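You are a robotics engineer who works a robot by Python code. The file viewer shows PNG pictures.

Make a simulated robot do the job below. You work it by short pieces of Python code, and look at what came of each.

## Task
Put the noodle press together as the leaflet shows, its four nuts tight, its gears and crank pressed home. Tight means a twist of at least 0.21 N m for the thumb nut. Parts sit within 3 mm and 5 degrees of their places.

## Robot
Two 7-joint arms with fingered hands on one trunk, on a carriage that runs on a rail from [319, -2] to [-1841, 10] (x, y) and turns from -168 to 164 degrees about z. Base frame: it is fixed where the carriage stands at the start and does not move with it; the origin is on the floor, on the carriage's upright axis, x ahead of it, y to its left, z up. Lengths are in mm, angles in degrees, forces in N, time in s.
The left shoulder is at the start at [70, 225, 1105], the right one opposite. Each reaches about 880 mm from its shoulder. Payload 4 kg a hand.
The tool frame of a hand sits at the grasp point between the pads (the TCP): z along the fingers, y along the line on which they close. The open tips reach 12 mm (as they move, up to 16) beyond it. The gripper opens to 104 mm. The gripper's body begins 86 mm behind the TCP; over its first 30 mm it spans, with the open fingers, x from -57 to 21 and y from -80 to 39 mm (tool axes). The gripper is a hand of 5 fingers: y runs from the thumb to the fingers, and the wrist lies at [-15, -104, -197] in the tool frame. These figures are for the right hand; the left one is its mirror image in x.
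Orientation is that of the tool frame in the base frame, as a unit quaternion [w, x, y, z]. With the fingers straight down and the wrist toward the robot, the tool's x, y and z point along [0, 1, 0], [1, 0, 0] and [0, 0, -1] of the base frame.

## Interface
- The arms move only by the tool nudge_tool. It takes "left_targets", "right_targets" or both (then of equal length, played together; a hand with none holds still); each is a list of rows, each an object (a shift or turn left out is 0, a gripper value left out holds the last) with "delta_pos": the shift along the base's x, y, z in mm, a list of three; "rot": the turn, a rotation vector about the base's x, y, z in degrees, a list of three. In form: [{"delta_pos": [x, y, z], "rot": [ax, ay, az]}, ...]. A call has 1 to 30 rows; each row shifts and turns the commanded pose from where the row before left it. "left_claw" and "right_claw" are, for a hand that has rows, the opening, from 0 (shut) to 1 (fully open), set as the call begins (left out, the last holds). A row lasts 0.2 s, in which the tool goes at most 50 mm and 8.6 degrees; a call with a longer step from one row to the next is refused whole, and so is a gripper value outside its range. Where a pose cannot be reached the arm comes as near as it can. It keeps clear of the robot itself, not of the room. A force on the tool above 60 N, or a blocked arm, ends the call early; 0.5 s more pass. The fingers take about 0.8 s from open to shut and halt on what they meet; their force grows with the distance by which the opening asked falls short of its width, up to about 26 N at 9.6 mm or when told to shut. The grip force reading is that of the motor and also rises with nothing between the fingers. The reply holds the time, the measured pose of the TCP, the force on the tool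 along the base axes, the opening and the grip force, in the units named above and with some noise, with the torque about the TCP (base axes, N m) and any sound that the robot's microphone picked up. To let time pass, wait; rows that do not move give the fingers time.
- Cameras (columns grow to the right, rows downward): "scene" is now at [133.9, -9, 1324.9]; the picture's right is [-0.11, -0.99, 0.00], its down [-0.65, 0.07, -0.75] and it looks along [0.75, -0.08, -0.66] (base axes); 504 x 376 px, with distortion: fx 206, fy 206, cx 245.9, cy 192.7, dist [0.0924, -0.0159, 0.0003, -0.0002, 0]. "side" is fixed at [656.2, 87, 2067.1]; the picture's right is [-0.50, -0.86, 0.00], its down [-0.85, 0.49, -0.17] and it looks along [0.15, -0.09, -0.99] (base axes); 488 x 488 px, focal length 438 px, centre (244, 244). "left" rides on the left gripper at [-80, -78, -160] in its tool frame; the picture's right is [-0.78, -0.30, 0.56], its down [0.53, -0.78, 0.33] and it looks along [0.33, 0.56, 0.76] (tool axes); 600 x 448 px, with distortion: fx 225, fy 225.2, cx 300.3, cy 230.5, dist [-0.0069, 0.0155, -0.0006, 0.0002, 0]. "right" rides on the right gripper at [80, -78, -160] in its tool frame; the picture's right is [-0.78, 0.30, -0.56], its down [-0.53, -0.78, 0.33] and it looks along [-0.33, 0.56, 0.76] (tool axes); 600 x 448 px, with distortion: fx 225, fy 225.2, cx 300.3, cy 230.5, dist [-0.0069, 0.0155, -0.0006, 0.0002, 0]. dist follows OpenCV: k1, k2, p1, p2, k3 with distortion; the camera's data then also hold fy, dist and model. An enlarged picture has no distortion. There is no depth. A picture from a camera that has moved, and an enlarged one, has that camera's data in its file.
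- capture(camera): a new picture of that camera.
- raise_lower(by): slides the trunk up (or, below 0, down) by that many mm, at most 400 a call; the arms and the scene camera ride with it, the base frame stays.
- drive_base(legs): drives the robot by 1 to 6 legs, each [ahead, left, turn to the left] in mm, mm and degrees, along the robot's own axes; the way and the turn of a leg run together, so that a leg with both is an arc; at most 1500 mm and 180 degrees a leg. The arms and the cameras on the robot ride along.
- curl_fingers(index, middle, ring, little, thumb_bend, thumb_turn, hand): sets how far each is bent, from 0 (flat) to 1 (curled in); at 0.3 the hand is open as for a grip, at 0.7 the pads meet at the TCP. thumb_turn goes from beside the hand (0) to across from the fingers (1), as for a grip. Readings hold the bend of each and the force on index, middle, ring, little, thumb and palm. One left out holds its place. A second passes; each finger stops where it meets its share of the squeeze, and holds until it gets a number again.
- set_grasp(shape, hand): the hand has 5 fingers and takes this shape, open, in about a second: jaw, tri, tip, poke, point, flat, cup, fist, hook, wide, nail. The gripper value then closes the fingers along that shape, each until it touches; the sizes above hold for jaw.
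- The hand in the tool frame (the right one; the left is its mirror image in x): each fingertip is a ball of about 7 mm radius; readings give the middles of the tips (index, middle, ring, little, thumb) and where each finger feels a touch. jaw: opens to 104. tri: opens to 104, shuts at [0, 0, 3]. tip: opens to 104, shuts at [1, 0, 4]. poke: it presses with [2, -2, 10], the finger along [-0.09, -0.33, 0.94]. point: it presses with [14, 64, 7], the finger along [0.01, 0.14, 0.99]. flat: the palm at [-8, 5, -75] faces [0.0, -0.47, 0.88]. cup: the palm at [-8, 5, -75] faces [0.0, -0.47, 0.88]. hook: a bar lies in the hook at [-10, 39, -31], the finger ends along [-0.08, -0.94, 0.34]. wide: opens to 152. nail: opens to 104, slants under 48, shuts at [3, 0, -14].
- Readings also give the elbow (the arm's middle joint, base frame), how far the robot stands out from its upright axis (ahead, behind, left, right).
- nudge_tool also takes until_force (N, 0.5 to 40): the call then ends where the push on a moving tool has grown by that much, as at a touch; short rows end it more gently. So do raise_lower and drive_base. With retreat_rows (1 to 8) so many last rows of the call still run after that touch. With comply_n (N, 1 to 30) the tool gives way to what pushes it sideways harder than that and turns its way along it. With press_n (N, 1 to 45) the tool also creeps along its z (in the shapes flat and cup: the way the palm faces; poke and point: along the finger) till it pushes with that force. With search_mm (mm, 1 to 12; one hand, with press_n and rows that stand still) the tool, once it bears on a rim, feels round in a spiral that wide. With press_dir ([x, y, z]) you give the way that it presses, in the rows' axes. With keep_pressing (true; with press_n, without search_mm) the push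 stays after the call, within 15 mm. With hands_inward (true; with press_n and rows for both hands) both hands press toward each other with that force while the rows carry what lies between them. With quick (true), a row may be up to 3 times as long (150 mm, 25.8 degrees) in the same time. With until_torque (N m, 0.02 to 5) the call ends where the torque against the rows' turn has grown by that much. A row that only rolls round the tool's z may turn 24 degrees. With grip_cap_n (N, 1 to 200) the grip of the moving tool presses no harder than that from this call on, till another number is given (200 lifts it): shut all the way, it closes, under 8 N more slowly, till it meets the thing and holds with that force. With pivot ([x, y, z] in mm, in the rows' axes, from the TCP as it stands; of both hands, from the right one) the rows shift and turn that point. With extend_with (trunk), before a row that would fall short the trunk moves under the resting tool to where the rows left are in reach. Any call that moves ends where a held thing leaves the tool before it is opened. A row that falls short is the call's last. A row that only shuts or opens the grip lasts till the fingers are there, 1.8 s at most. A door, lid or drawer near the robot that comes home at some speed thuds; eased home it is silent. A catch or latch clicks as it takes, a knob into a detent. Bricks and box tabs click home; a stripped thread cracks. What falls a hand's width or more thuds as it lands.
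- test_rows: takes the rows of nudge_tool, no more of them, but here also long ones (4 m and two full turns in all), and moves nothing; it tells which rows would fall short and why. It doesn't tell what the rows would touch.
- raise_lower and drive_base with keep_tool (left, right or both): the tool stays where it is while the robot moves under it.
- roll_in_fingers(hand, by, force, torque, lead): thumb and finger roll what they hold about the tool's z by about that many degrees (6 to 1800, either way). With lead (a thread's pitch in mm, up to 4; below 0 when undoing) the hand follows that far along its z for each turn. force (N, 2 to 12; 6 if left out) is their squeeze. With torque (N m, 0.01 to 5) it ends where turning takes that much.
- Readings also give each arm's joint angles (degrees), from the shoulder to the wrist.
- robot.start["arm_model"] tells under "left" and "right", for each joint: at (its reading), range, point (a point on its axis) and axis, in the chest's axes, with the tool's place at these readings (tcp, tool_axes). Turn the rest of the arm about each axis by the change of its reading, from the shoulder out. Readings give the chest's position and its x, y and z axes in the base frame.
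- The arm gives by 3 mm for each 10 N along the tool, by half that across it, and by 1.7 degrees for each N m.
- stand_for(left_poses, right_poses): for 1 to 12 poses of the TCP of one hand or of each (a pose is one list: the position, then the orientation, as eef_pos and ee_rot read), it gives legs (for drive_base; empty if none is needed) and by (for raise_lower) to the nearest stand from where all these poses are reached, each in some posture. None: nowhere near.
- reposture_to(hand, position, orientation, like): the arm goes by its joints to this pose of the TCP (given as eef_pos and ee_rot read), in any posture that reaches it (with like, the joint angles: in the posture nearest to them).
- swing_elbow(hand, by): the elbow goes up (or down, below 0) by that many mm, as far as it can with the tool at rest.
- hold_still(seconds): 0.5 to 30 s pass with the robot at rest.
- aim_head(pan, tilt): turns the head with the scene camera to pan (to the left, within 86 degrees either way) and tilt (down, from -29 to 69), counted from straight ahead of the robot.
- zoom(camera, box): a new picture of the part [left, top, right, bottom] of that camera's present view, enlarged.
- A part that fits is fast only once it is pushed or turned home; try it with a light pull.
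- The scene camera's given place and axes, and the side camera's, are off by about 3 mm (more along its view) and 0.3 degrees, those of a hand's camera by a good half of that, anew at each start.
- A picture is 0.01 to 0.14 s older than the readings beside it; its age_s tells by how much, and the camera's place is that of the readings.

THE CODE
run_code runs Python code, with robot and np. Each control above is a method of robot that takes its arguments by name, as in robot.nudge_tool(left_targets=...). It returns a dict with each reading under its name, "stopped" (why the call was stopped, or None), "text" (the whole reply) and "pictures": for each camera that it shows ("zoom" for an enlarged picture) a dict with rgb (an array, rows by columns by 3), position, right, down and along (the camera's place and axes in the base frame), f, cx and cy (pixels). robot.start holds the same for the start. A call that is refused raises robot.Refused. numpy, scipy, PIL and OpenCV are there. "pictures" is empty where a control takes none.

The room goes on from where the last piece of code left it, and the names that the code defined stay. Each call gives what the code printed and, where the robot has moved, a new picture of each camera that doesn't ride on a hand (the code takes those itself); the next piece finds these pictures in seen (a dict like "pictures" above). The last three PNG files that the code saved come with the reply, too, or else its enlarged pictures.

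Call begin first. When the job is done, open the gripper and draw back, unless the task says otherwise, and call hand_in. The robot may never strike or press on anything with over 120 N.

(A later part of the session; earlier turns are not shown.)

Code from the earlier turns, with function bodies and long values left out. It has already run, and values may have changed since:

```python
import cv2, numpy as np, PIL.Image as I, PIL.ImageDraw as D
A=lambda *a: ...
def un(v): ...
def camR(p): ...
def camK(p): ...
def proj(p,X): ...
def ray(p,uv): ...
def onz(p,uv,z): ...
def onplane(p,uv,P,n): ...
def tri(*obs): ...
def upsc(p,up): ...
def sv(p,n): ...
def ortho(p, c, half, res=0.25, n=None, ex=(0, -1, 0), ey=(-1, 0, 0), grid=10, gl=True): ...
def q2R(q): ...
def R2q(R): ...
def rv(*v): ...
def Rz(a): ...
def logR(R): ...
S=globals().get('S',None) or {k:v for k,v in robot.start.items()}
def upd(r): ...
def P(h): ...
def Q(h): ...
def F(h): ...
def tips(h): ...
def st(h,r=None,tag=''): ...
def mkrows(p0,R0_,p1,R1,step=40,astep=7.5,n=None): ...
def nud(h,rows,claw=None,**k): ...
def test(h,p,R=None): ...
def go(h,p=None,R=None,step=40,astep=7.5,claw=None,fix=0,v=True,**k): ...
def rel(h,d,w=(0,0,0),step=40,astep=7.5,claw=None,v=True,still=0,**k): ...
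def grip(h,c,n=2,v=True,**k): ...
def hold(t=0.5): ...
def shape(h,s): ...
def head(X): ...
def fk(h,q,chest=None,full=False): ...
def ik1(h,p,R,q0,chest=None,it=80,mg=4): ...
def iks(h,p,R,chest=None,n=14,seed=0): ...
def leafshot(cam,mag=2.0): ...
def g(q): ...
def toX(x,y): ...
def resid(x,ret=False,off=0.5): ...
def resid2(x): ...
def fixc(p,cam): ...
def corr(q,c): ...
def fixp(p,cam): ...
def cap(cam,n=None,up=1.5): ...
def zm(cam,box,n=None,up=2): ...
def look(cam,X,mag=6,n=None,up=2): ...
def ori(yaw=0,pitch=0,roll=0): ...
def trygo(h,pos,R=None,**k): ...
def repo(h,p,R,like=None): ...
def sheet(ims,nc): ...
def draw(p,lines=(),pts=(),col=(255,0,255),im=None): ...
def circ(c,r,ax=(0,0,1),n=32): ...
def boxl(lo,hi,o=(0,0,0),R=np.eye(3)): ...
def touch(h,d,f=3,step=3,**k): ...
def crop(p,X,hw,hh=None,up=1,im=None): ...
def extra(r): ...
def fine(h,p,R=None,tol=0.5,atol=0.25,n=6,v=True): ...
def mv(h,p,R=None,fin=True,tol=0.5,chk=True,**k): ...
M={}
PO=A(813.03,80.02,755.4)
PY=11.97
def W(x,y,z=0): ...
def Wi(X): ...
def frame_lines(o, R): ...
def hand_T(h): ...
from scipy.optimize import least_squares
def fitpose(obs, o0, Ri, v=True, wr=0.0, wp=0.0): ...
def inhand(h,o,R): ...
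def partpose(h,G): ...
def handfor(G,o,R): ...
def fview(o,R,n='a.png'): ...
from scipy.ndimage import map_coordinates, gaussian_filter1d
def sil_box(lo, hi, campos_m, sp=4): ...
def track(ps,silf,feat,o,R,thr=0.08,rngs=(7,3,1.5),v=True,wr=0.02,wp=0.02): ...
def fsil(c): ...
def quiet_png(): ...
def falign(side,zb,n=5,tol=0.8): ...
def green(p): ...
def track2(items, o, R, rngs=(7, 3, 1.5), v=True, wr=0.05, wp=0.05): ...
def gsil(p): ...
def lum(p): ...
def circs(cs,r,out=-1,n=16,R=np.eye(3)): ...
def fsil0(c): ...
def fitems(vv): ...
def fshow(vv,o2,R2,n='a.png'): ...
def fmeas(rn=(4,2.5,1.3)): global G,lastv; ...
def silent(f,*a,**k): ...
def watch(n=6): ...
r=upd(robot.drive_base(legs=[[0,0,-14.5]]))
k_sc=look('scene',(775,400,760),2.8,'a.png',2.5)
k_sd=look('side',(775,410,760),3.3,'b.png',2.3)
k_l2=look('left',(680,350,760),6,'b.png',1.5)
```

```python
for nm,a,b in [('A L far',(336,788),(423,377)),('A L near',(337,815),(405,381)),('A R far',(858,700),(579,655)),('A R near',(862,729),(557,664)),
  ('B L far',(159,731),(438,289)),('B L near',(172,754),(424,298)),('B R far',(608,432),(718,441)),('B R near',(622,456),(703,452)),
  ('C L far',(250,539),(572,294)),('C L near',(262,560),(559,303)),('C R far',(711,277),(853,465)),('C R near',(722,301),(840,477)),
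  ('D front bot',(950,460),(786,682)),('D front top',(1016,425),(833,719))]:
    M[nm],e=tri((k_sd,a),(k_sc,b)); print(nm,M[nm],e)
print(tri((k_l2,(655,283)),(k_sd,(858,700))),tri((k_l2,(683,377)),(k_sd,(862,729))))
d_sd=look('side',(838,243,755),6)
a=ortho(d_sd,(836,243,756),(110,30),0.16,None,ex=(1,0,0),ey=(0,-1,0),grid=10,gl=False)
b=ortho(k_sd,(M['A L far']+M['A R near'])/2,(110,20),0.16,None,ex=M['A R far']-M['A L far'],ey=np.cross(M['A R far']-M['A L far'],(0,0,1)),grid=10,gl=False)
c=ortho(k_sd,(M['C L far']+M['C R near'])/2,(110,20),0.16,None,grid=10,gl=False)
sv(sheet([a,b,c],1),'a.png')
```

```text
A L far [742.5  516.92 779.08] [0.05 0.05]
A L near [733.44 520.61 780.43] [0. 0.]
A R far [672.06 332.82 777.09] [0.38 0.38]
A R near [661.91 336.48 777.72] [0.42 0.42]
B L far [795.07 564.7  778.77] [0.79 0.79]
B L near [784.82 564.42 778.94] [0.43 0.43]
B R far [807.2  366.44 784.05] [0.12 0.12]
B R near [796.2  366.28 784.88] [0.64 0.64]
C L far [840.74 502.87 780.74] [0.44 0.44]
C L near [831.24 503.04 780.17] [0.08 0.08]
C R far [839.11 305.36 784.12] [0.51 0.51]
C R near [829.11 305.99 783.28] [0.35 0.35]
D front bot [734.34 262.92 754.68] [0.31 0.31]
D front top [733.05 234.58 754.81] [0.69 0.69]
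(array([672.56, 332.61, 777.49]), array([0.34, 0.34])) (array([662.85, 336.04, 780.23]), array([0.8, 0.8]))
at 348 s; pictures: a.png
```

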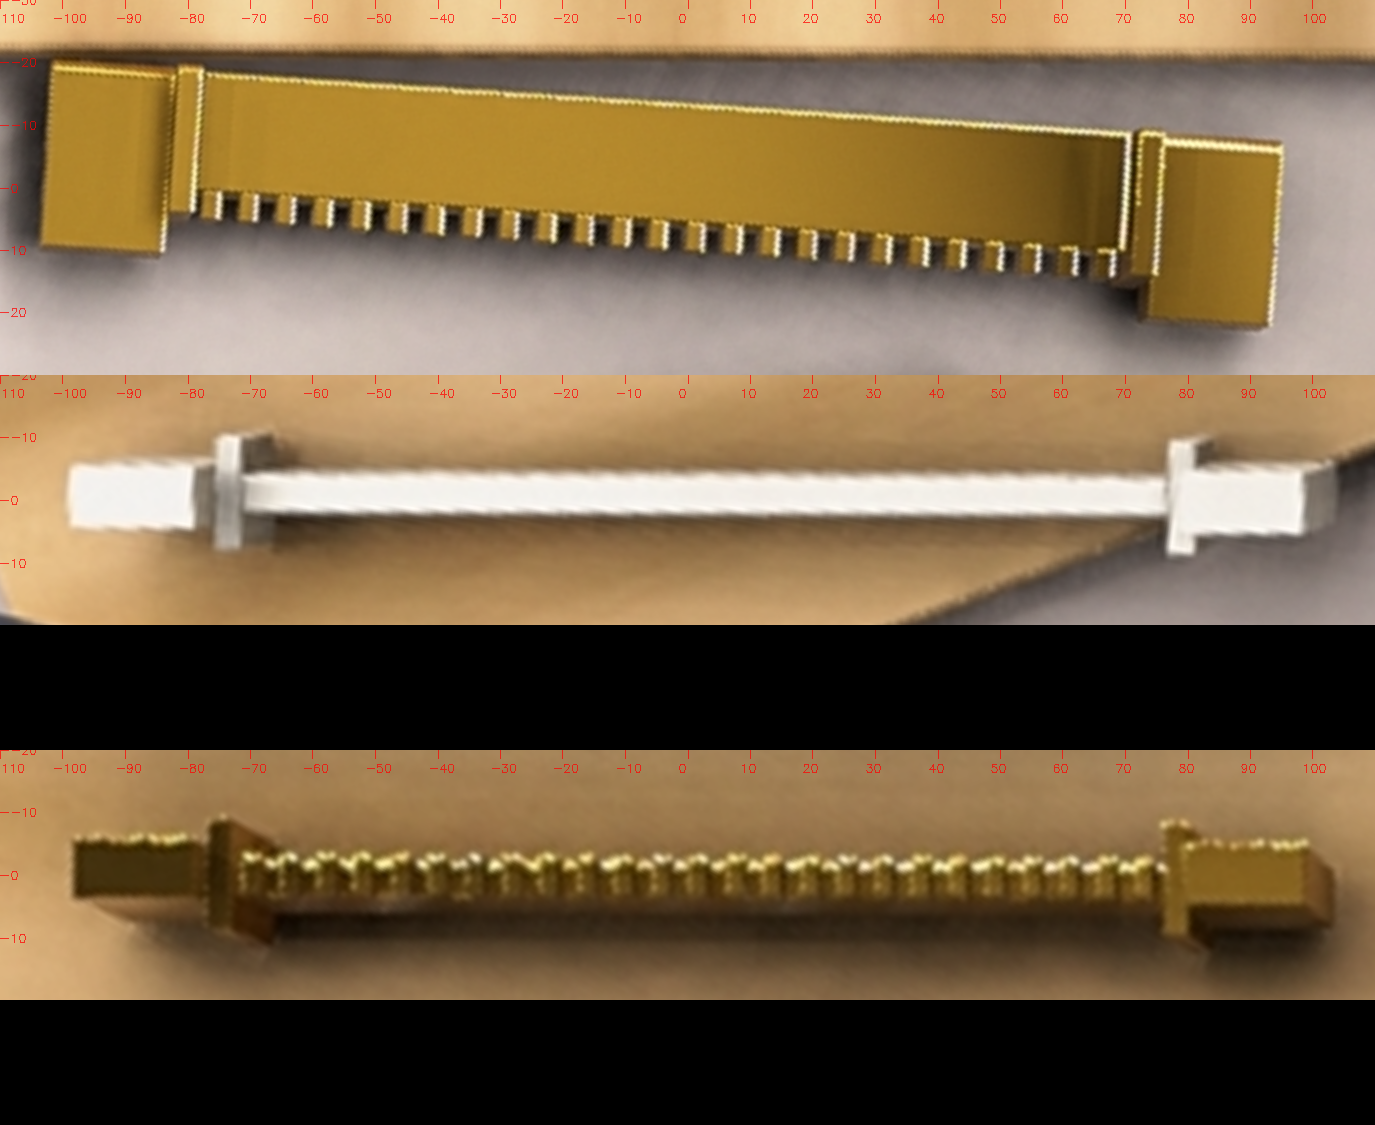

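```python
src7=r'''
def barboxes(web=23.):
    B=[((-3,-75.2,0),(3,75.2,web))]
    for s in(-1,1):
        B.append(((-4.85,min(s*79.2,s*98.7),0),(4.85,max(s*79.2,s*98.7),29.5)))
        B.append(((-8.75,min(s*79.2,s*75.2),0),(8.75,max(s*79.2,s*75.2),23.)))
    return B
def rayhit(m,c,lo,hi,eps=0.15):
    d=c-m; d=np.where(np.abs(d)<1e-9,1e-9,d); t1=(A(lo)+eps-m)/d; t2=(A(hi)-eps-m)/d
    tn=np.minimum(t1,t2).max(1); tf=np.maximum(t1,t2).min(1); return (tf>np.maximum(tn,0))&(tn<1)
def edge_samples(B,c,sp=2.5,spl=8):
    m=[];d=[]
    for lo,hi in B:
        lo=A(lo);hi=A(hi)
        for ax in range(3):
            a,b=[i for i in range(3) if i!=ax]; Ln=hi[ax]-lo[ax]
            for sa in(0,1):
                for sb in(0,1):
                    va=(lo,hi)[sa][a];vb=(lo,hi)[sb][b]
                    if (c[a]-va)*(2*sa-1)<=0 and (c[b]-vb)*(2*sb-1)<=0: continue
                    for t in np.linspace(lo[ax]+1,hi[ax]-1,max(2,int(Ln/(sp if Ln<60 else spl)))):
                        q=np.zeros(3);q[ax]=t;q[a]=va;q[b]=vb; e=np.zeros(3);e[ax]=1; m.append(q);d.append(e)
    m=A(m);d=A(d);ok=np.ones(len(m),bool)
    for lo,hi in B: ok&=~rayhit(m,c,lo,hi)
    return m[ok],d[ok]
def handcaps(h):
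    # rough capsules of a hand (base frame): a,b,r
    s=1 if h=='right' else -1; T=A(S[h+'_fingertips']); C=[]
    tp=lambda v: P(h)+Q(h)@A(v[0]*s,v[1],v[2])
    for i,kx in enumerate((6,-11,-28,-45)):
        t=T[i]*[s,1,1]; k=A(kx,24,-78); mid=(t+k)/2+A(0,18,0) if t[2]>-30 else A(kx,28,-45)
        C+=[(tp(t),tp(mid),10),(tp(mid),tp(k),12)]
    t=T[4]*[s,1,1]; C+=[(tp(t),tp((0,t[1]-14,-25)),11),(tp((0,t[1]-14,-25)),tp((0,-42,-80)),19)]
    C+=[(tp((x,15,-85)),tp((x*.6-5,-55,-140)),22) for x in(0,-20,-38)]+[(tp((-15,-55,-140)),tp((-15,-104,-197)),48),(tp((80,-78,-160)),tp((85,-88,-175)),22),(tp((80,-88,-175)),tp((-15,-104,-197)),12),(tp((-15,-104,-197)),A(S[h+'_elbow']),55)]
    return C
def occl(X,c,caps):
    hit=np.zeros(len(X),bool); ts=np.linspace(0.0,1,2)
    for a,b,r in caps:
        if np.linalg.norm(a-c)<r+15 or np.linalg.norm(b-c)<r+5: continue
        for q in np.linspace(a,b,max(2,int(np.linalg.norm(b-a)/r*2)+1)):
            d=X-c; L=np.linalg.norm(d,axis=1); t=np.clip(((q-c)*d).sum(1)/L**2,0,1)
            hit|=np.linalg.norm(c+d*t[:,None]-q,axis=1)<r
    return hit
def frameboxes():
    B=[]
    for s in(-1,1):
        B.append(((-89.5,s*89.85-9.6,0),(89.6,s*89.85+9.6,40)))
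        for a,b in [(-11.8,22.9),(33.7,44.9),(55.7,84.9),(95.7,118.9),(129.7,167.3)]: B.append(((a-77.7,s*89.85-9.6,39),(b-77.7,s*89.85+9.6,94)))
    return B
def track3(ps,sampf,o,R,rngs=(3,2,1.2),v=True,wr=0.1,wp=0.1,gmin=0.035,fr=True,ret=False):
    o=A(o); Fs=[np.log(np.asarray(p['rgb']).astype('float32')+30) for p in ps]
    caps=handcaps('left')+handcaps('right'); SM=[]
    for p in ps:
        m,d=sampf(R.T@(p['position']-o)); X=o+m@R.T; ok=~occl(X,p['position'],p.get('caps',caps))
        if fr:
            Xw=(X-PO)@Rz(PY); cw=Wi(p['position'])
            for lo,hi in frameboxes(): ok&=~rayhit(Xw,cw,lo,hi,0.8)
        SM.append((m[ok],d[ok]))
    for rng in rngs:
        data=[]
        for p,Fm,(m,d) in zip(ps,Fs,SM):
            if not len(m): continue
            X=o+m@R.T; uv=proj(p,X); t=proj(p,X+d@R.T*.5)-uv; tl=np.linalg.norm(t,axis=1); t/=tl[:,None]+1e-9
            n=np.c_[-t[:,1],t[:,0]]; sc=p['f']/((X-p['position'])@p['along']); s=np.arange(-rng-.6,rng+.61,.15)
            pr=0
            for off in(-.6,0,.6):
                pp=(uv+t*off*sc[:,None])[:,None,:]+n[:,None,:]*(s[None,:,None]*sc[:,None,None])
                pr=pr+np.stack([map_coordinates(Fm[...,k],[pp[...,1],pp[...,0]],order=1,cval=np.nan) for k in range(3)],-1)/3
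            ok=~np.isnan(pr).any((1,2))&(tl>.1*sc); pr=np.nan_to_num(pr)
            g=np.linalg.norm(gaussian_filter1d(pr,2,axis=1,order=1,mode='nearest'),axis=2)/.15*.3
            gw=np.sqrt(g)*np.exp(-.5*(s/(rng*.9))**2)
            pk=(g[:,1:-1]>=g[:,:-2])&(g[:,1:-1]>=g[:,2:]); gw=gw[:,1:-1]*pk
            k=gw.argmax(1)+1; ii=np.arange(len(k)); ok&=(g[ii,k]>gmin)&(gw.max(1)>0)&(np.abs(s[k])<=rng)
            data.append((p,m[ok],(uv+n*(s[k]*sc)[:,None])[ok],n[ok],sc[ok]))
        o0,R00=o,R
        def f(x):
            R2=rv(x[3:])@R; return np.r_[np.concatenate([((proj(p,o+x[:3]+m@R2.T)-u)*n).sum(1)/sc for p,m,u,n,sc in data if len(m)]),x[:3]*wp,x[3:]*wr]
        s_=least_squares(f,np.zeros(6),loss='soft_l1',f_scale=rng/6,max_nfev=20); o=o+s_.x[:3]; R=rv(s_.x[3:])@R
    sc_=float((np.abs(s_.fun)<.35).sum())/sum(len(m) for m,d in SM)
    if v: print('trk n',[len(d[1]) for d in data],'mad %.2f'%np.median(np.abs(s_.fun)),'score %.2f'%sc_)
    return (o,R,sc_) if ret else (o,R)
def dots(p,sampf,o,R,im=None,col=(255,0,255)):
    im=np.ascontiguousarray(np.asarray(p['rgb']).astype('uint8')).copy() if im is None else im
    m,d=sampf(R.T@(p['position']-o))
    for q,e in zip(m,d):
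        uv=proj(p,[o+R@(q-e*.6),o+R@(q+e*.6)]); cv2.polylines(im,[np.round(uv*16).astype('int32')],False,col,1,cv2.LINE_AA,4)
    return im
def show(ps,sampf,o,R,ms,n='a.png',mm=26,px=260,nc=6,xl=None):
    ims=[]
    for p in ps:
        for m in ms:
            X=o+R@A(m); sc=p['f']/((X-p['position'])@p['along']); u,v=proj(p,X); k=px/(2*mm*sc)
            H,W_=p['rgb'].shape[:2]
            if not(0<u<W_ and 0<v<H): continue
            Mx=np.array([[k,0,px/2-k*u],[0,k,px/2-k*v]]); q=dict(p); q['rgb']=cv2.warpAffine(np.asarray(p['rgb']).astype('uint8'),Mx,(px,px),flags=cv2.INTER_CUBIC)
            q['f']=p['f']*k;q['fy']=p.get('fy',p['f'])*k;q['cx']=k*(p['cx']-u)+px/2;q['cy']=k*(p['cy']-v)+px/2
            im=dots(q,sampf,o,R) if sampf else q['rgb']
            if xl: im=draw(q,xl,col=(0,255,255),im=im)
            ims.append(im)
    sv(sheet(ims,min(nc,len(ims))),n)
BARS=lambda c: edge_samples(barboxes(),c)
'''
open('lib7.py','w').write(src7); exec(src7)
mv('left',(680,560,950),ori(0,0),fin=False); hold()
BP={}
for nm,L in dict(A=[(336,788),(337,815),(858,700),(862,729)],B=[(159,731),(172,754),(608,432),(622,456)],C=[(250,539),(262,560),(711,277),(722,301)]).items():
    X=A([onz(k_sd,u,780.1) for u in L]); c=X.mean(0); d=X[:2].mean(0)-X[2:].mean(0); yaw=np.degrees(np.arctan2(-d[0],d[1])); c[2]=750.6
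    vv=[look('side',c,5,None,1),look('scene',c,4,None,1),look('left',c,2.5,None,1)]
    o,R=track3(vv,BARS,c,Rz(yaw)); BP[nm]=(o,R); print(nm,c,yaw,np.linalg.norm(d),'->',o,logR(R))
    show(vv,BARS,o,R,[(0,85,15),(0,-85,15)],nm+'.png')
```

```text
go err 2.0/0.6 l p [679.8 560.2 952. ] rot [-0.24  0.24  0.49] F [-0.4  0.2 -0.4] T [0.0, -0.02, -0.01] gap 30.6 ff [0.0, 0.0, 0.0, 0.0, 0.0, 0.0]  
trk n [228, 208, 220] mad 0.32 score 0.46
A [702.56 426.24 750.6 ] -20.941227293344127 197.92996914021114 -> [702.34 426.69 749.48] [ -0.21  -0.01 -21.17]
trk n [241, 166, 183] mad 0.28 score 0.44
B [795.9  465.77 750.6 ] 3.7644168327504506 198.02181405360358 -> [796.35 465.97 750.86] [ 0.   -0.26  4.08]
trk n [262, 238, 258] mad 0.27 score 0.62
C [835.37 404.55 750.6 ] -0.3279204858880677 197.333466631829 -> [836.33 405.04 750.71] [-0.12 -0.98 -0.33]
at 350 s; pictures: scene, side, A.png, B.png, C.png
```

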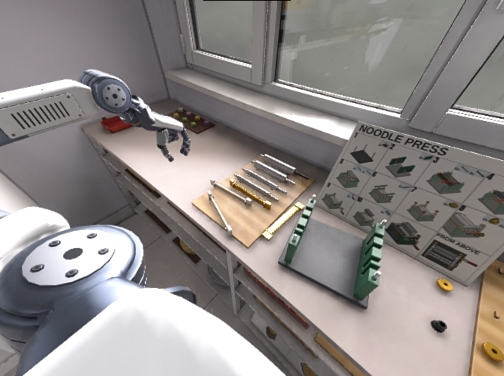

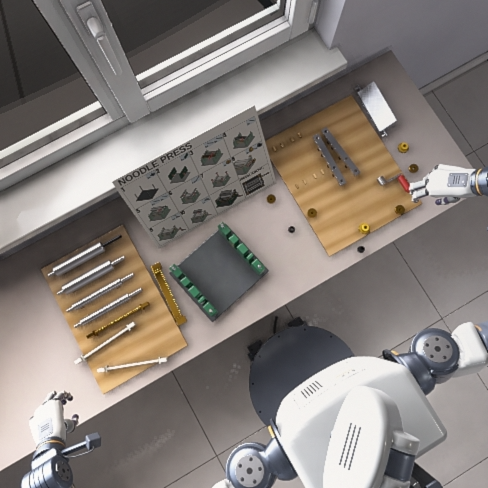

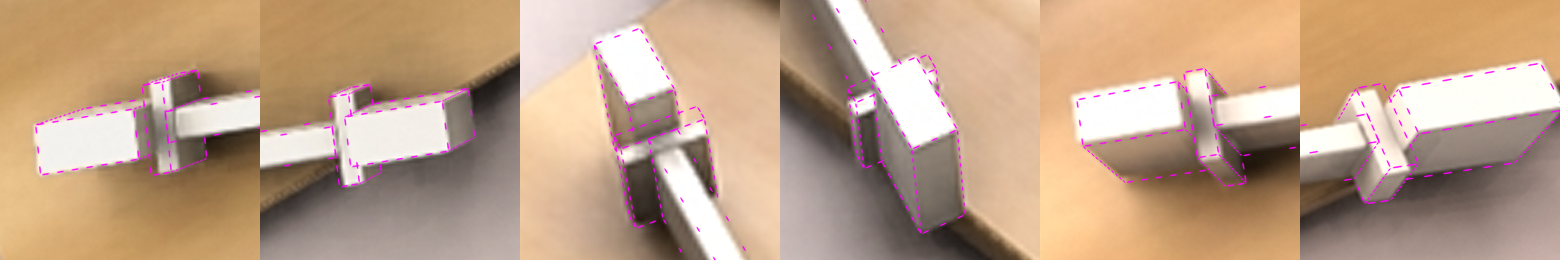

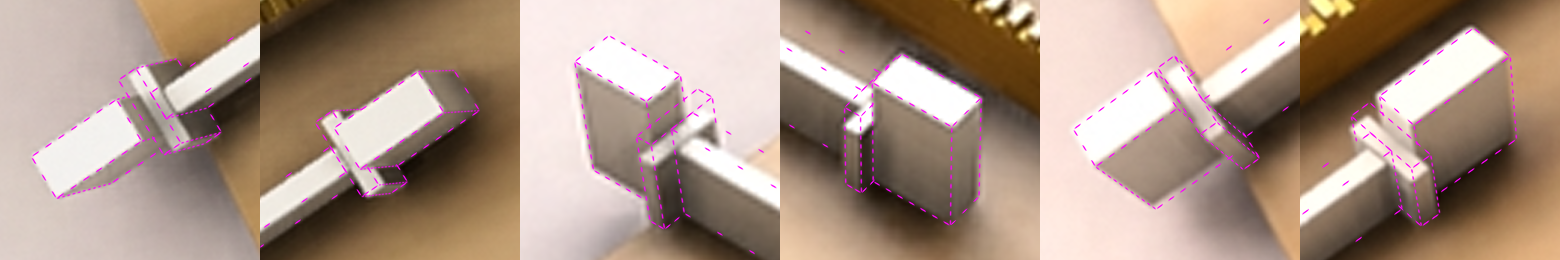

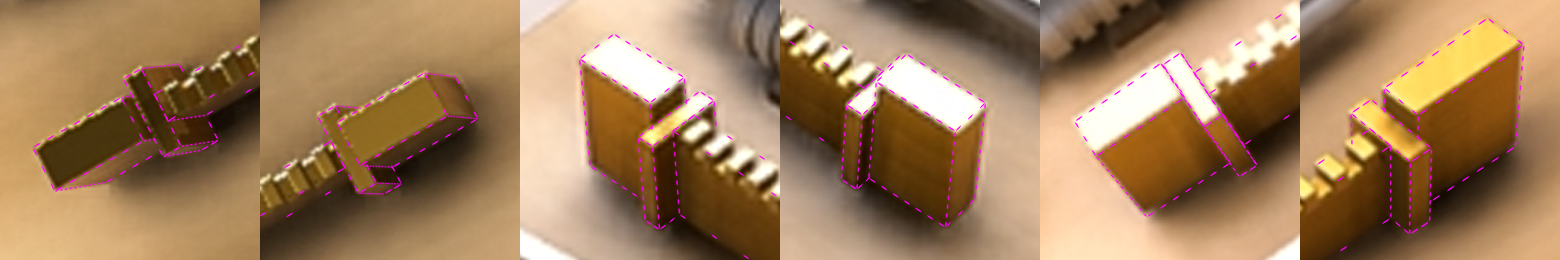

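```python
def barboxes(web=23.,col=23.):
    B=[((-3,-75.2,0),(3,75.2,web))]
    for s in(-1,1):
        B.append(((-4.85,min(s*79.2,s*98.7),0),(4.85,max(s*79.2,s*98.7),29.5)))
        B.append(((-8.75,min(s*79.2,s*75.2),0),(8.75,max(s*79.2,s*75.2),col)))
    return B
c=BP['B'][0]; vv=[look('side',c,5,None,1),look('scene',c,4,None,1),look('left',c,2.5,None,1)]
for web,col in [(15,18),(16,19),(17,20),(18,21),(17,17),(18,18),(19,19),(16,18),(18,19),(17,18)]:
    o,R,s=track3(vv,lambda c:edge_samples(barboxes(web,col),c),*BP['B'],v=False,ret=True,rngs=(1.5,1)); print(web,col,round(s,3),o)
quiet_png()
```

```text
15 18 0.522 [796.58 466.21 750.66]
16 19 0.501 [796.51 466.12 751.07]
17 20 0.549 [796.45 466.14 750.9 ]
18 21 0.53 [796.4  466.1  750.67]
17 17 0.635 [796.45 466.2  751.  ]
18 18 0.578 [796.48 466.19 750.44]
19 19 0.57 [796.49 466.16 750.07]
16 18 0.518 [796.56 466.2  750.99]
18 19 0.542 [796.49 466.14 750.29]
17 18 0.598 [796.51 466.18 750.74]
at 350 s; pictures: z.png
```

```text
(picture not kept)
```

```python
SCR=lambda c: edge_samples(barboxes(17.3,17.3),c)
COMB=lambda c: edge_samples(barboxes(22.5,23.),c)
GH={}
def views(X,h='left',extra_=()):
    vv=[look('side',X,5,None,1),look('scene',X,3.3,None,1),look(h,X,1.5,None,1)]+[look(c,X,m,None,1) for c,m in extra_]
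    return vv
def bmeas(samp,h='left',rn=(3,2,1.2),ms=((0,85,15),(0,-85,15)),extra_=()):
    global lastv
    o,R=partpose(h,GH[h]); lastv=views(o+R@A(0,-15,15),h,extra_)
    o,R=track3(lastv,samp,o,R,rngs=rn); GH[h]=inhand(h,o,R)
    print(' t',S['t'],'rot',logR(Rz(-PY)@R),'L',Wi(o+R@A(0,89,0)),'R',Wi(o+R@A(0,-89,0)),'tcp',-GH[h][1].T@GH[h][0])
    show(lastv,samp,o,R,ms,px=220,nc=8)
    return o,R
def pickbar(o,R,dz=14,op=0.26,cap_=12):
    yaw=logR(R)[2]; gp=A(o[0],o[1],750.6+dz)
    mv('left',gp+A(0,0,45),ori(yaw),claw=op,tol=1)
    r=go('left',gp+A(0,0,1),ori(yaw),step=6,until_force=3); assert not r['stopped']
    fine('left',gp,ori(yaw),tol=.6,n=4)
    grip('left',0.0,5,grip_cap_n=cap_); print(S['left_fingertips'])
    GH['left']=inhand('left',o,R)
    rel('left',(0,0,40),step=6,still=3)
pickbar(*BP['A'])
o,R=bmeas(SCR,rn=(5,3,2,1.2))
```

```text
fine 5 err [-0.64 -0.49  0.7 ]/0.37 l p [701.7 426.2 810.3] rot [  0.24   0.24 -21.03] F [-0.4 -0.6  0.4] T [0.02, -0.03, 0.01] gap 26.9 ff [0.0, 0.0, 0.1, 0.1, 0.1, 0.1]  
go err 1.4/0.4 l p [702.5 425.4 766.2] rot [ -0.16  -0.16 -21.44] F [0.4 0.9 0.2] T [-0.02, 0.04, 0.0] gap 26.9 ff [0.0, 0.1, 0.0, 0.0, 0.0, 0.0]  
fine 3 err [-0.14  0.61 -0.1 ]/0.24 l p [702.2 427.3 764.5] rot [  0.16   0.16 -21.1 ] F [ 0.4 -0.2 -0.2] T [-0.03, 0.0, 0.02] gap 26.9 ff [0.0, 0.0, 0.1, 0.0, 0.0, 0.1]  
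grip l p [702.3 427.2 764.3] rot [  0.16   0.16 -21.1 ] F ('mean', [0.18, -0.1, 0.48]) T [0.01, -0.02, -0.07] gap 0.1 ff [4.8, 8.1, 0.1, 0.0, 12.7, 0.1]  
[[-8.4, 6.7, 4.2], [7.8, 6.4, 5.2], [25.4, -7.3, -62.6], [35.7, -7.3, -69.0], [0.1, -8.7, 3.0]]
rel l p [702.1 426.6 803.8] rot [  0.08   0.24 -21.09] F ('mean', [0.09, 0.09, -0.51]) T [-0.01, -0.02, 0.0] gap 0.1 ff [6.1, 6.3, 0.1, 0.0, 12.3, 0.1]  
trk n [122, 97, 109] mad 0.17 score 0.64
 t 363.6 rot [  0.28   1.96 -30.37] L [  8.23 440.38  33.74] R [-81.76 286.81  34.5 ] tcp [ 0.41 -1.33 14.3 ]
at 364 s; pictures: scene, side, a.png
```

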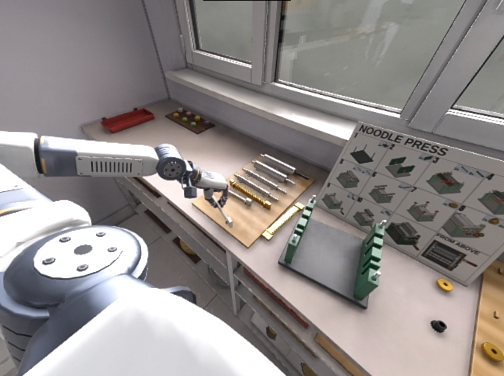

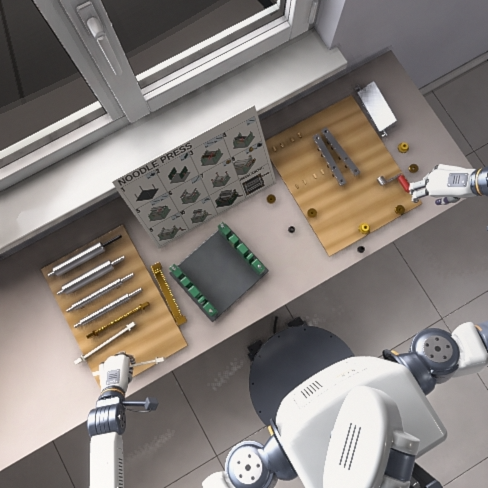

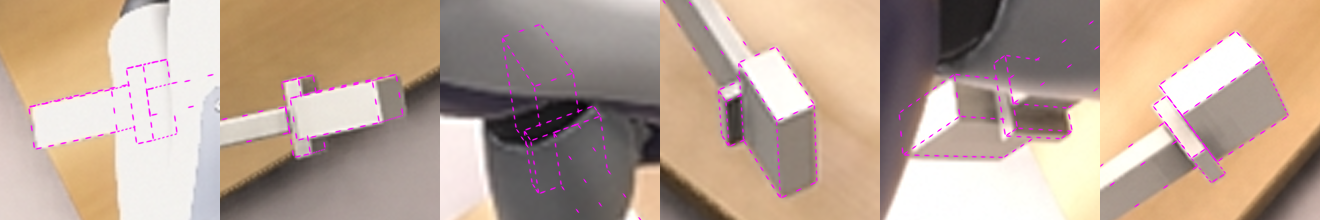

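```python
head(W(0,0,80)); hold()
def FRM(c):
    B=[((-89.5,-9.6,0),(89.6,9.6,40))]+[((a-77.7,-9.6,40),(b-77.7,9.6,94)) for a,b in [(-11.8,22.9),(33.7,44.9),(55.7,84.9),(95.7,118.9),(129.7,167.3)]]
    m,d=edge_samples(B,c,3,5); k=~((np.abs(m[:,2]-40)<.1)&(d[:,2]==0)); return m[k],d[k]
FP={}
for s in(1,-1):
    X=W(0,s*89.85,60); vv=[look('side',X,6,None,1),look('scene',X,3.3,None,1)]
    o,R=track3(vv,FRM,W(0,s*89.85,0),Rz(PY),rngs=(2,1.2),fr=False); FP[s]=(o,R); print(s,Wi(o),logR(Rz(-PY)@R),Wi(o+R@A(-49,0,94)),Wi(o+R@A(47,0,94)))
    show(vv,FRM,o,R,[(-40,0,94),(12,0,94),(47,0,94)],'f%d.png'%s)
go('left',P('left')+A(0,0,120),step=25)
mv('left',W(46.6,0,94+14+40),ori(PY),step=30,fin=False); print(S['left_joint angles'])
o,R=bmeas(SCR,rn=(6,3,2,1.2))
```

```text
trk n [190, 433] mad 0.18 score 0.53
1 [ 0.71 90.51  0.25] [-0.04  0.16  0.03] [-48.03  90.56  94.39] [47.97 90.6  94.12]
trk n [213, 438] mad 0.17 score 0.56
-1 [ -0.29 -90.12   0.5 ] [ 0.11  0.26 -0.  ] [-48.86 -90.3   94.73] [ 47.14 -90.3   94.29]
go err 2.6/0.0 l p [700.  428.1 924.3] rot [  0.16   0.16 -20.94] F [-0.1 -0.4 -0.8] T [-0.04, -0.01, 0.0] gap 0.1 ff [5.0, 6.8, 0.0, 0.1, 11.8, 0.0]  
go err 2.4/0.4 l p [859.9  88.2 904.7] rot [ 0.24 -0.08 11.61] F [ 0.1 -0.3 -0.2] T [-0.01, 0.01, -0.02] gap 0.1 ff [5.6, 6.7, 0.0, 0.0, 12.2, 0.0]  
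[79.2, 32.1, -78.3, 112.4, 46.3, -97.5, 84.9]
trk n [169, 207, 64] mad 0.23 score 0.53
 t 370.1 rot [-0.57  0.81  1.31] L [ 44.58  87.15 133.55] R [ 48.66 -90.8  135.3 ] tcp [ 0.72 -0.06 14.89]
at 370 s; pictures: scene, side, f1.png, f-1.png, a.png
```

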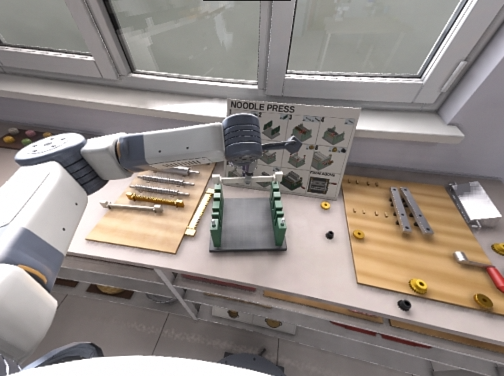

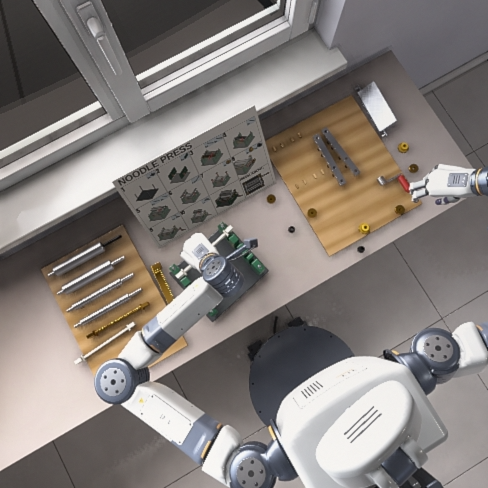

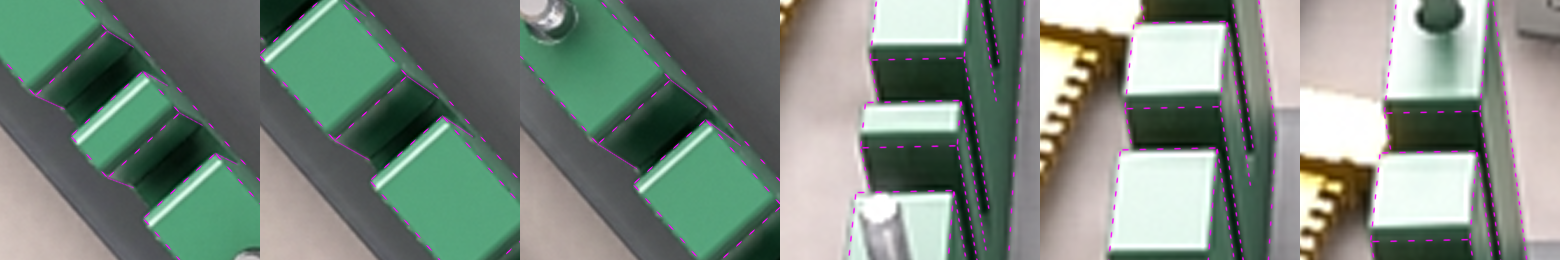

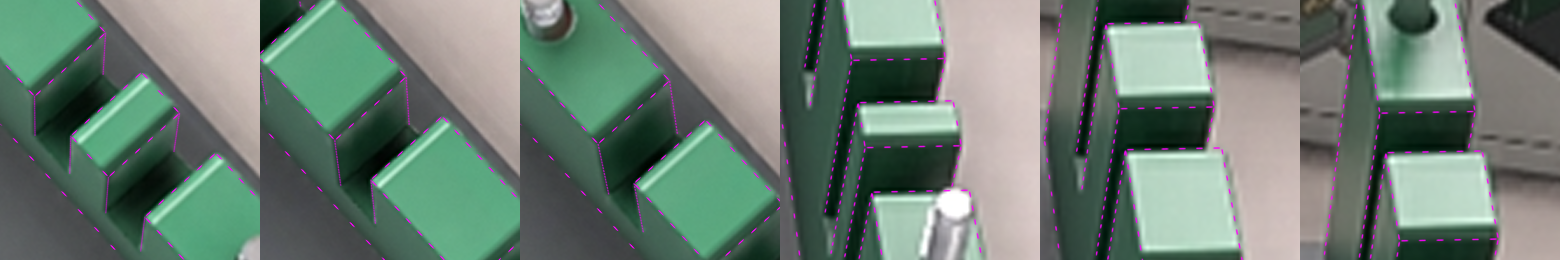

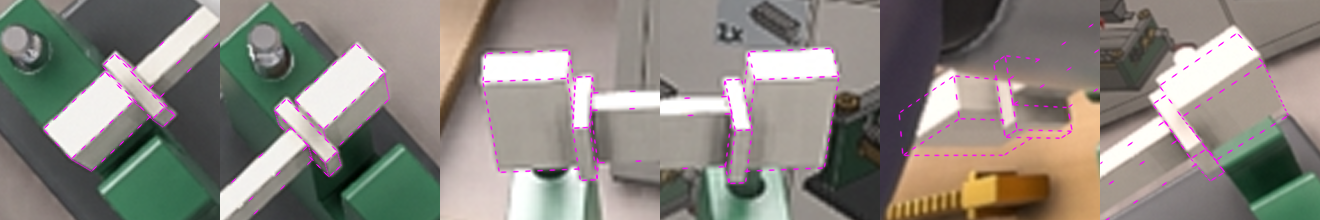

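```python
SLOT=[-49.4,-27.4,12.6,46.6]
def slotpose(k,z): return W(SLOT[k]+0.45,0.15,z),Rz(PY-0.25)
def balign(samp,k,z,h='left',n=6,tol=0.7,ms=((0,85,15),(0,-85,15)),extra_=()):
    ot,Rt=slotpose(k,z)
    for i in range(n):
        hp,hR=handfor(GH[h],ot,Rt); e=hp-P(h); w=logR(hR@Q(h).T)
        if i==0 or np.linalg.norm(e)>4: go(h,hp,hR,step=10,astep=2,v=False)
        else: nud(h,mkrows(A(0,0,0),np.eye(3),e*.75,rv(w*.75),n=2))
        hold(.5)
        o,R=bmeas(samp,h,ms=ms,extra_=extra_)
        E=[Rt.T@(o+R@A(0,s,0)-ot)-A(0,s,0) for s in(89,-89)]
        if max(abs(E[0][0]),abs(E[1][0]),abs(E[0][1]))<tol and abs(E[0][2])<2 and abs(E[1][2])<2 and abs(logR(Rt.T@R)[1])<1.5: return True
    return False
ok=balign(SCR,3,99)
if ok:
    r=touch('left',(0,0,-18),3,1.5); bmeas(SCR)
```

```text
trk n [130, 162, 97] mad 0.17 score 0.54
 t 371.9 rot [-0.04  0.05 -0.27] L [48.68 90.59 98.79] R [ 47.84 -87.4   98.92] tcp [ 0.87 -1.61 14.04]
trk n [129, 149, 78] mad 0.32 score 0.39
 t 373.1 rot [-0.18  0.17 -0.26] L [47.27 89.47 98.49] R [ 46.45 -88.52  99.05] tcp [ 0.97 -2.19 13.12]
touch l p [860.3  88.6 850.4] rot [ 0.73 -1.05  9.98] F [-0.4 -1.   0.9] T [0.01, -0.01, 0.02] gap 0.1 ff [5.2, 6.6, 0.0, 0.1, 12.1, 0.1]  
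trk n [124, 122, 93] mad 0.16 score 0.63
 t 376.0 rot [ 0.02 -0.6  -0.47] L [48.57 90.01 80.3 ] R [ 47.12 -87.99  80.24] tcp [ 0.35 -2.41 14.73]
at 376 s; pictures: scene, side, a.png
```

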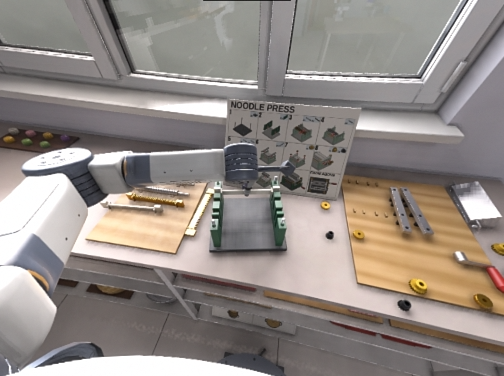

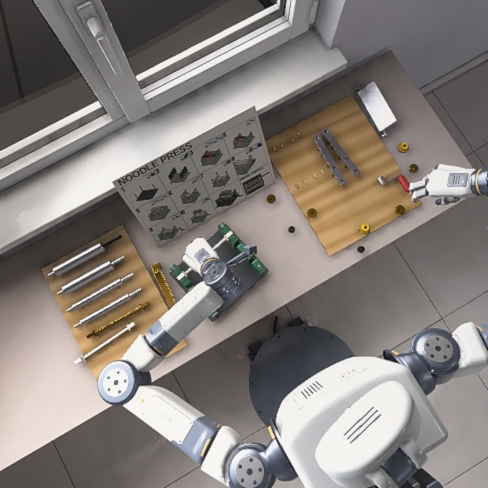

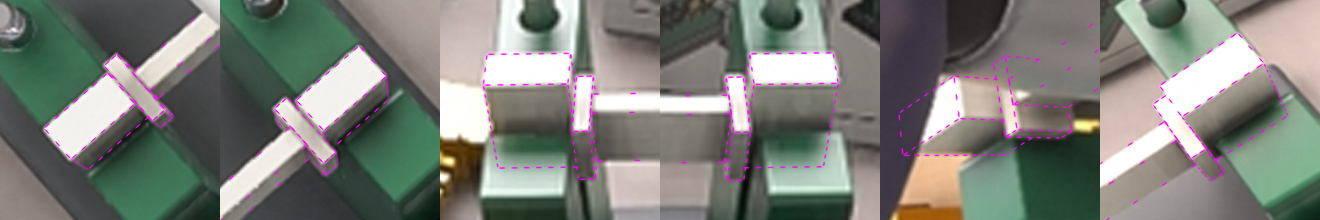

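```python
r=touch('left',(-0.4,-0.5,-44),5,2.5); o,R=bmeas(SCR)
if Wi(o)[2]<43:
    grip('left',0.22,3); rel('left',(0,0,90),step=15)
    vv=[look('side',o,5,None,1),look('scene',o,3.3,None,1)]; o,R=track3(vv,SCR,o,R); print(Wi(o),logR(Rz(-PY)@R)); show(vv,SCR,o,R,[(0,85,15),(0,-85,15)])
```

```text
touch l p [859.9  90.  807.7] rot [ 0.73 -1.22  9.98] F [ 0.  -0.4  3.1] T [-0.02, 0.03, 0.0] gap 0.1 ff [5.6, 7.0, 0.0, 0.0, 12.7, 0.1]  
trk n [93, 72, 73] mad 0.27 score 0.45
 t 379.9 rot [-0.06 -0.18 -0.34] L [47.92 89.65 38.93] R [ 46.86 -88.35  39.12] tcp [ 0.58 -0.62 13.27]
grip l p [860.   89.1 806.7] rot [ 0.73 -1.05  9.98] F ('mean', [-0.09, 0.07, 1.05]) T [-0.02, -0.02, 0.01] gap 25.2 ff [0.0, 0.1, 0.0, 0.0, 0.1, 0.1]  
rel l p [861.1  90.7 897. ] rot [ 0.73 -1.05  9.98] F [ 0.1 -0.5  0.5] T [0.0, -0.02, -0.01] gap 25.2 ff [0.1, 0.1, 0.0, 0.1, 0.0, 0.0]  
trk n [92, 169] mad 0.20 score 0.58
[47.17  0.9  39.35] [-0.03  0.05 -0.52]
at 383 s; pictures: scene, side, a.png
```

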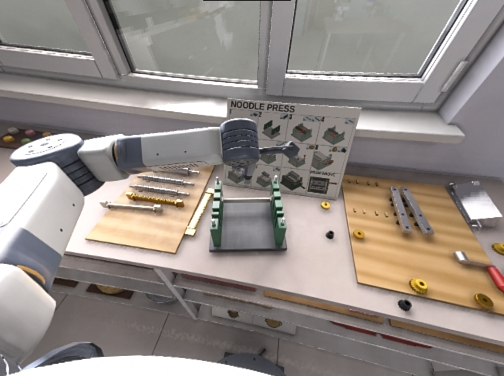

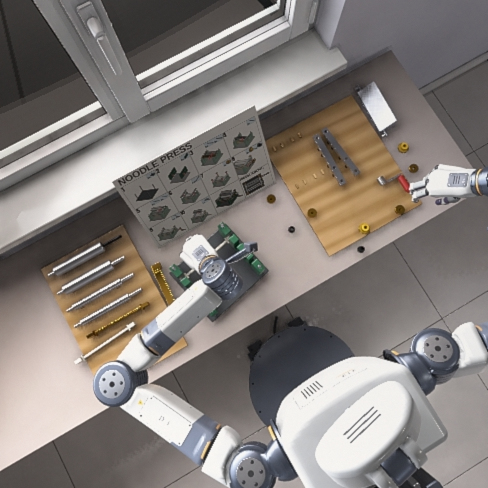

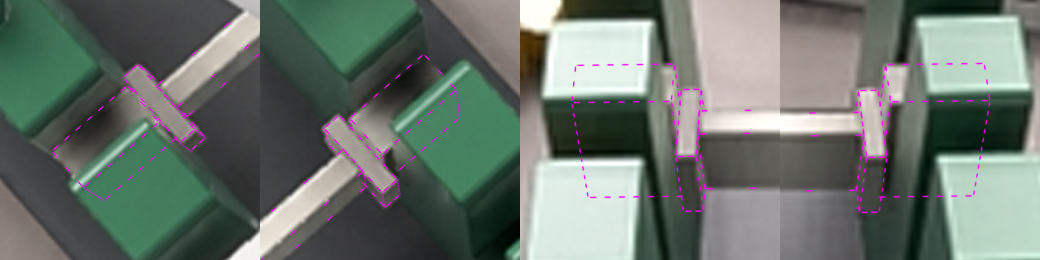

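```python
def pickbar(o,R,dz=14,op=0.26,cap_=12,off=(0,0)):
    yaw=logR(R)[2]; gp=A(o[0],o[1],750.6+dz)+Rz(yaw)@A(off[0],off[1],0)
    mv('left',gp+A(0,0,35),ori(yaw),claw=op,tol=.8)
    r=go('left',gp+A(0,0,1),ori(yaw),step=4,until_force=3); assert not r['stopped']
    fine('left',gp,ori(yaw),tol=.8,n=3)
    grip('left',0.0,5,grip_cap_n=cap_); print(S['left_fingertips'])
    GH['left']=inhand('left',o,R)
    rel('left',(0,0,40),step=6,still=3)
go('left',P('left')+A(0,0,30)); go('left',(797,463,920),ori(4),claw=0.16); head(BP['B'][0])
pickbar(*BP['B'],op=0.16,off=(-1,-2),dz=15)
o,R=bmeas(SCR,rn=(6,3,2,1.2))
go('left',P('left')+A(0,0,120),step=25); head(W(0,0,80))
mv('left',W(SLOT[2],0,94+14+30),ori(PY),step=30,fin=False)
o,R=bmeas(SCR,rn=(6,3,2,1.2))
ok=balign(SCR,2,99)
if ok:
    r=touch('left',(0,0,-18),3,1.5); bmeas(SCR)
```

```text
go err 1.4/0.0 l p [860.6  90.9 928.3] rot [ 0.73 -1.05  9.98] F [-0.1 -0.3  0.8] T [-0.02, -0.02, -0.02] gap 25.2 ff [0.0, 0.0, 0.0, 0.0, 0.0, 0.1]  
go err 1.1/0.3 l p [796.9 461.9 920.2] rot [-0.08  0.24  3.97] F [-0.1 -0.2  0.4] T [-0.01, 0.02, -0.01] gap 15.9 ff [0.0, 0.0, 0.0, 0.1, 0.0, 0.0]  
fine 5 err [-1.   0.8 -0.1]/0.38 l p [794.5 464.7 800.5] rot [0.32 0.   3.89] F [0.3 0.2 0.7] T [0.0, 0.01, 0.0] gap 15.9 ff [0.0, 0.1, 0.0, 0.0, 0.0, 0.0]  
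go err 1.5/0.5 l p [794.5 464.7 767.3] rot [-0.16 -0.32  4.46] F [-1.4 -0.8  1.2] T [-0.01, 0.01, -0.03] gap 16.0 ff [0.0, 0.9, 0.0, 0.1, 0.0, 0.0]  
fine 2 err [-0.4  1.  -0.2]/0.12 l p [795.1 464.9 765.4] rot [-0.08 -0.08  4.05] F [-0.2 -1.2  0.1] T [0.01, 0.02, -0.01] gap 16.9 ff [0.0, 0.2, 0.0, 0.0, 0.1, 0.0]  
grip l p [795.3 464.8 765.6] rot [-0.08 -0.08  4.3 ] F ('mean', [0.03, 0.11, 0.39]) T [-0.05, 0.0, -0.01] gap 2.0 ff [6.8, 4.6, 0.0, 0.0, 11.3, 0.1]  
[[-9.5, 7.0, 4.7], [9.1, 7.9, 2.9], [24.7, -6.8, -62.9], [35.6, -7.7, -67.8], [-0.6, -7.9, 3.9]]
rel l p [796.5 463.8 805.9] rot [-0.08 -0.08  4.13] F ('mean', [-0.05, -0.05, -0.18]) T [-0.03, 0.01, 0.02] gap 2.4 ff [6.4, 4.9, 0.0, 0.0, 11.2, 0.0]  
trk n [124, 145, 99] mad 0.26 score 0.62
 t 401.5 rot [ 0.55  2.07 -9.11] L [ 77.47 469.14  36.3 ] R [ 49.27 293.39  35.1 ] tcp [-0.11 -2.26 14.82]
go err 2.3/0.2 l p [794.3 463.6 926.5] rot [-0.08  0.08  4.13] F [-0.6 -0.6 -0.5] T [0.0, -0.05, 0.01] gap 2.4 ff [6.4, 5.3, 0.0, 0.0, 11.7, 0.1]  
go err 3.0/0.5 l p [826.7  85.3 893.9] rot [ 0.   -0.32 11.61] F [ 0.2 -0.5  0.2] T [-0.02, 0.0, 0.02] gap 2.3 ff [6.5, 4.9, 0.0, 0.1, 11.5, 0.0]  
trk n [170, 127, 95] mad 0.38 score 0.35
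 t 407.4 rot [ 0.68  2.22 -2.8 ] L [ 17.86  92.97 125.18] R [  9.14 -84.81 123.23] tcp [ 0.49 -1.55 14.34]
trk n [130, 95, 88] mad 0.31 score 0.40
 t 408.9 rot [ 0.44 -0.12 -0.31] L [13.35 88.66 99.05] R [ 12.39 -89.33  97.7 ] tcp [-0.2  -1.54 14.64]
touch l p [826.4  79.1 848.9] rot [-0.16 -2.76 14.22] F [ 0.4 -0.3  0.7] T [0.0, -0.01, 0.01] gap 2.0 ff [6.3, 4.8, 0.1, 0.0, 10.5, 0.0]  
trk n [120, 84, 78] mad 0.33 score 0.38
 t 411.6 rot [ 0.26 -2.76 -0.1 ] L [14.04 87.71 80.31] R [ 13.74 -90.29  79.51] tcp [-0.34 -2.32 13.63]
at 412 s; pictures: scene, side, a.png
```

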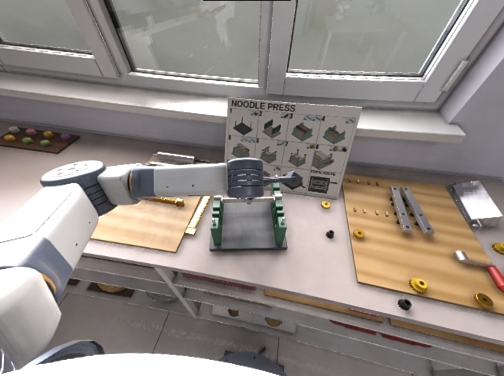

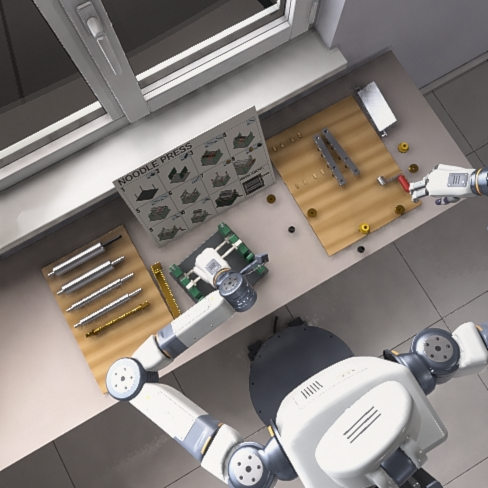

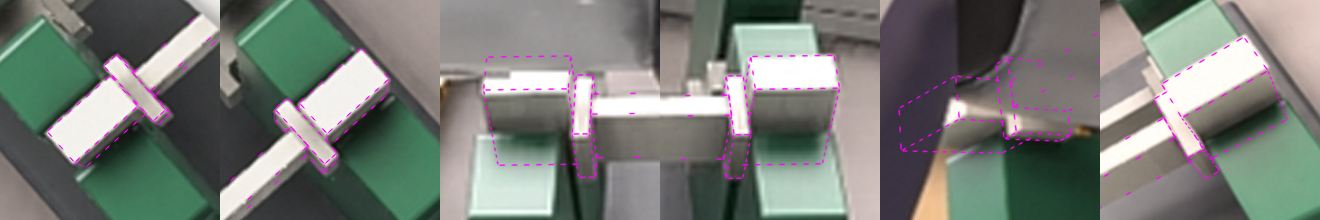

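```python
r=touch('left',(-0.3,1,-42),4,2.5); o,R=bmeas(SCR); print(S['left_finger forces'])
if Wi(o)[2]<47:
    grip('left',0.11,3); r=rel('left',(0,0,20),step=3,until_force=4); assert not r['stopped']; rel('left',(0,0,80),step=15)
    go('left',(835,330,930),ori(0))
    o,R=slotpose(2,39.5);vv=[look('side',o,5,None,1),look('scene',o,3.3,None,1)]; o,R=track3(vv,SCR,o,R); print(Wi(o),logR(Rz(-PY)@R)); show(vv,SCR,o,R,[(0,85,15),(0,-85,15)])
```

```text
touch l p [825.5  80.8 810.4] rot [-0.08 -2.68 14.22] F [ 0.8 -0.4  0.8] T [-0.03, 0.02, -0.03] gap 1.4 ff [6.3, 5.1, 0.1, 0.0, 11.0, 0.0] STOP stopped in row 17 (left hand): the force on the tool changed by as much as was asked; the commanded pose now lies on the row's line, as far along as the tool got 
trk n [105, 64, 70] mad 0.29 score 0.47
 t 416.0 rot [ 0.45 -0.14 -0.11] L [13.42 89.23 39.87] R [ 13.07 -88.77  38.48] tcp [-0.84 -1.93 15.85]
[6.3, 5.1, 0.1, 0.0, 11.0, 0.0]
grip l p [826.4  80.1 809. ] rot [-0.08 -2.68 14.22] F ('mean', [-0.84, -0.15, 0.53]) T [0.01, 0.0, 0.03] gap 9.2 ff [0.0, 2.8, 0.0, 0.1, 0.1, 0.1]  
rel l p [827.3  82.  830.5] rot [-0.16 -2.76 14.22] F [0.2 0.5 0.8] T [0.02, -0.02, -0.01] gap 9.3 ff [0.0, 0.0, 0.0, 0.0, 0.0, 0.0]  
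rel l p [826.5  81.6 910.7] rot [-0.08 -2.68 14.22] F [ 0.  -0.2  0. ] T [-0.03, 0.01, -0.01] gap 9.3 ff [0.0, 0.1, 0.0, 0.0, 0.1, 0.0]  
go err 1.9/0.4 l p [835.9 329.8 928.3] rot [-0.32  0.16  0.  ] F [-0.3  0.3  0.1] T [0.04, 0.01, 0.01] gap 9.3 ff [0.0, 0.0, 0.1, 0.0, 0.0, 0.0]  
trk n [132, 166] mad 0.21 score 0.55
[13.08  0.38 39.21] [ 0.1   0.61 -0.28]
at 423 s; pictures: scene, side, a.png
```

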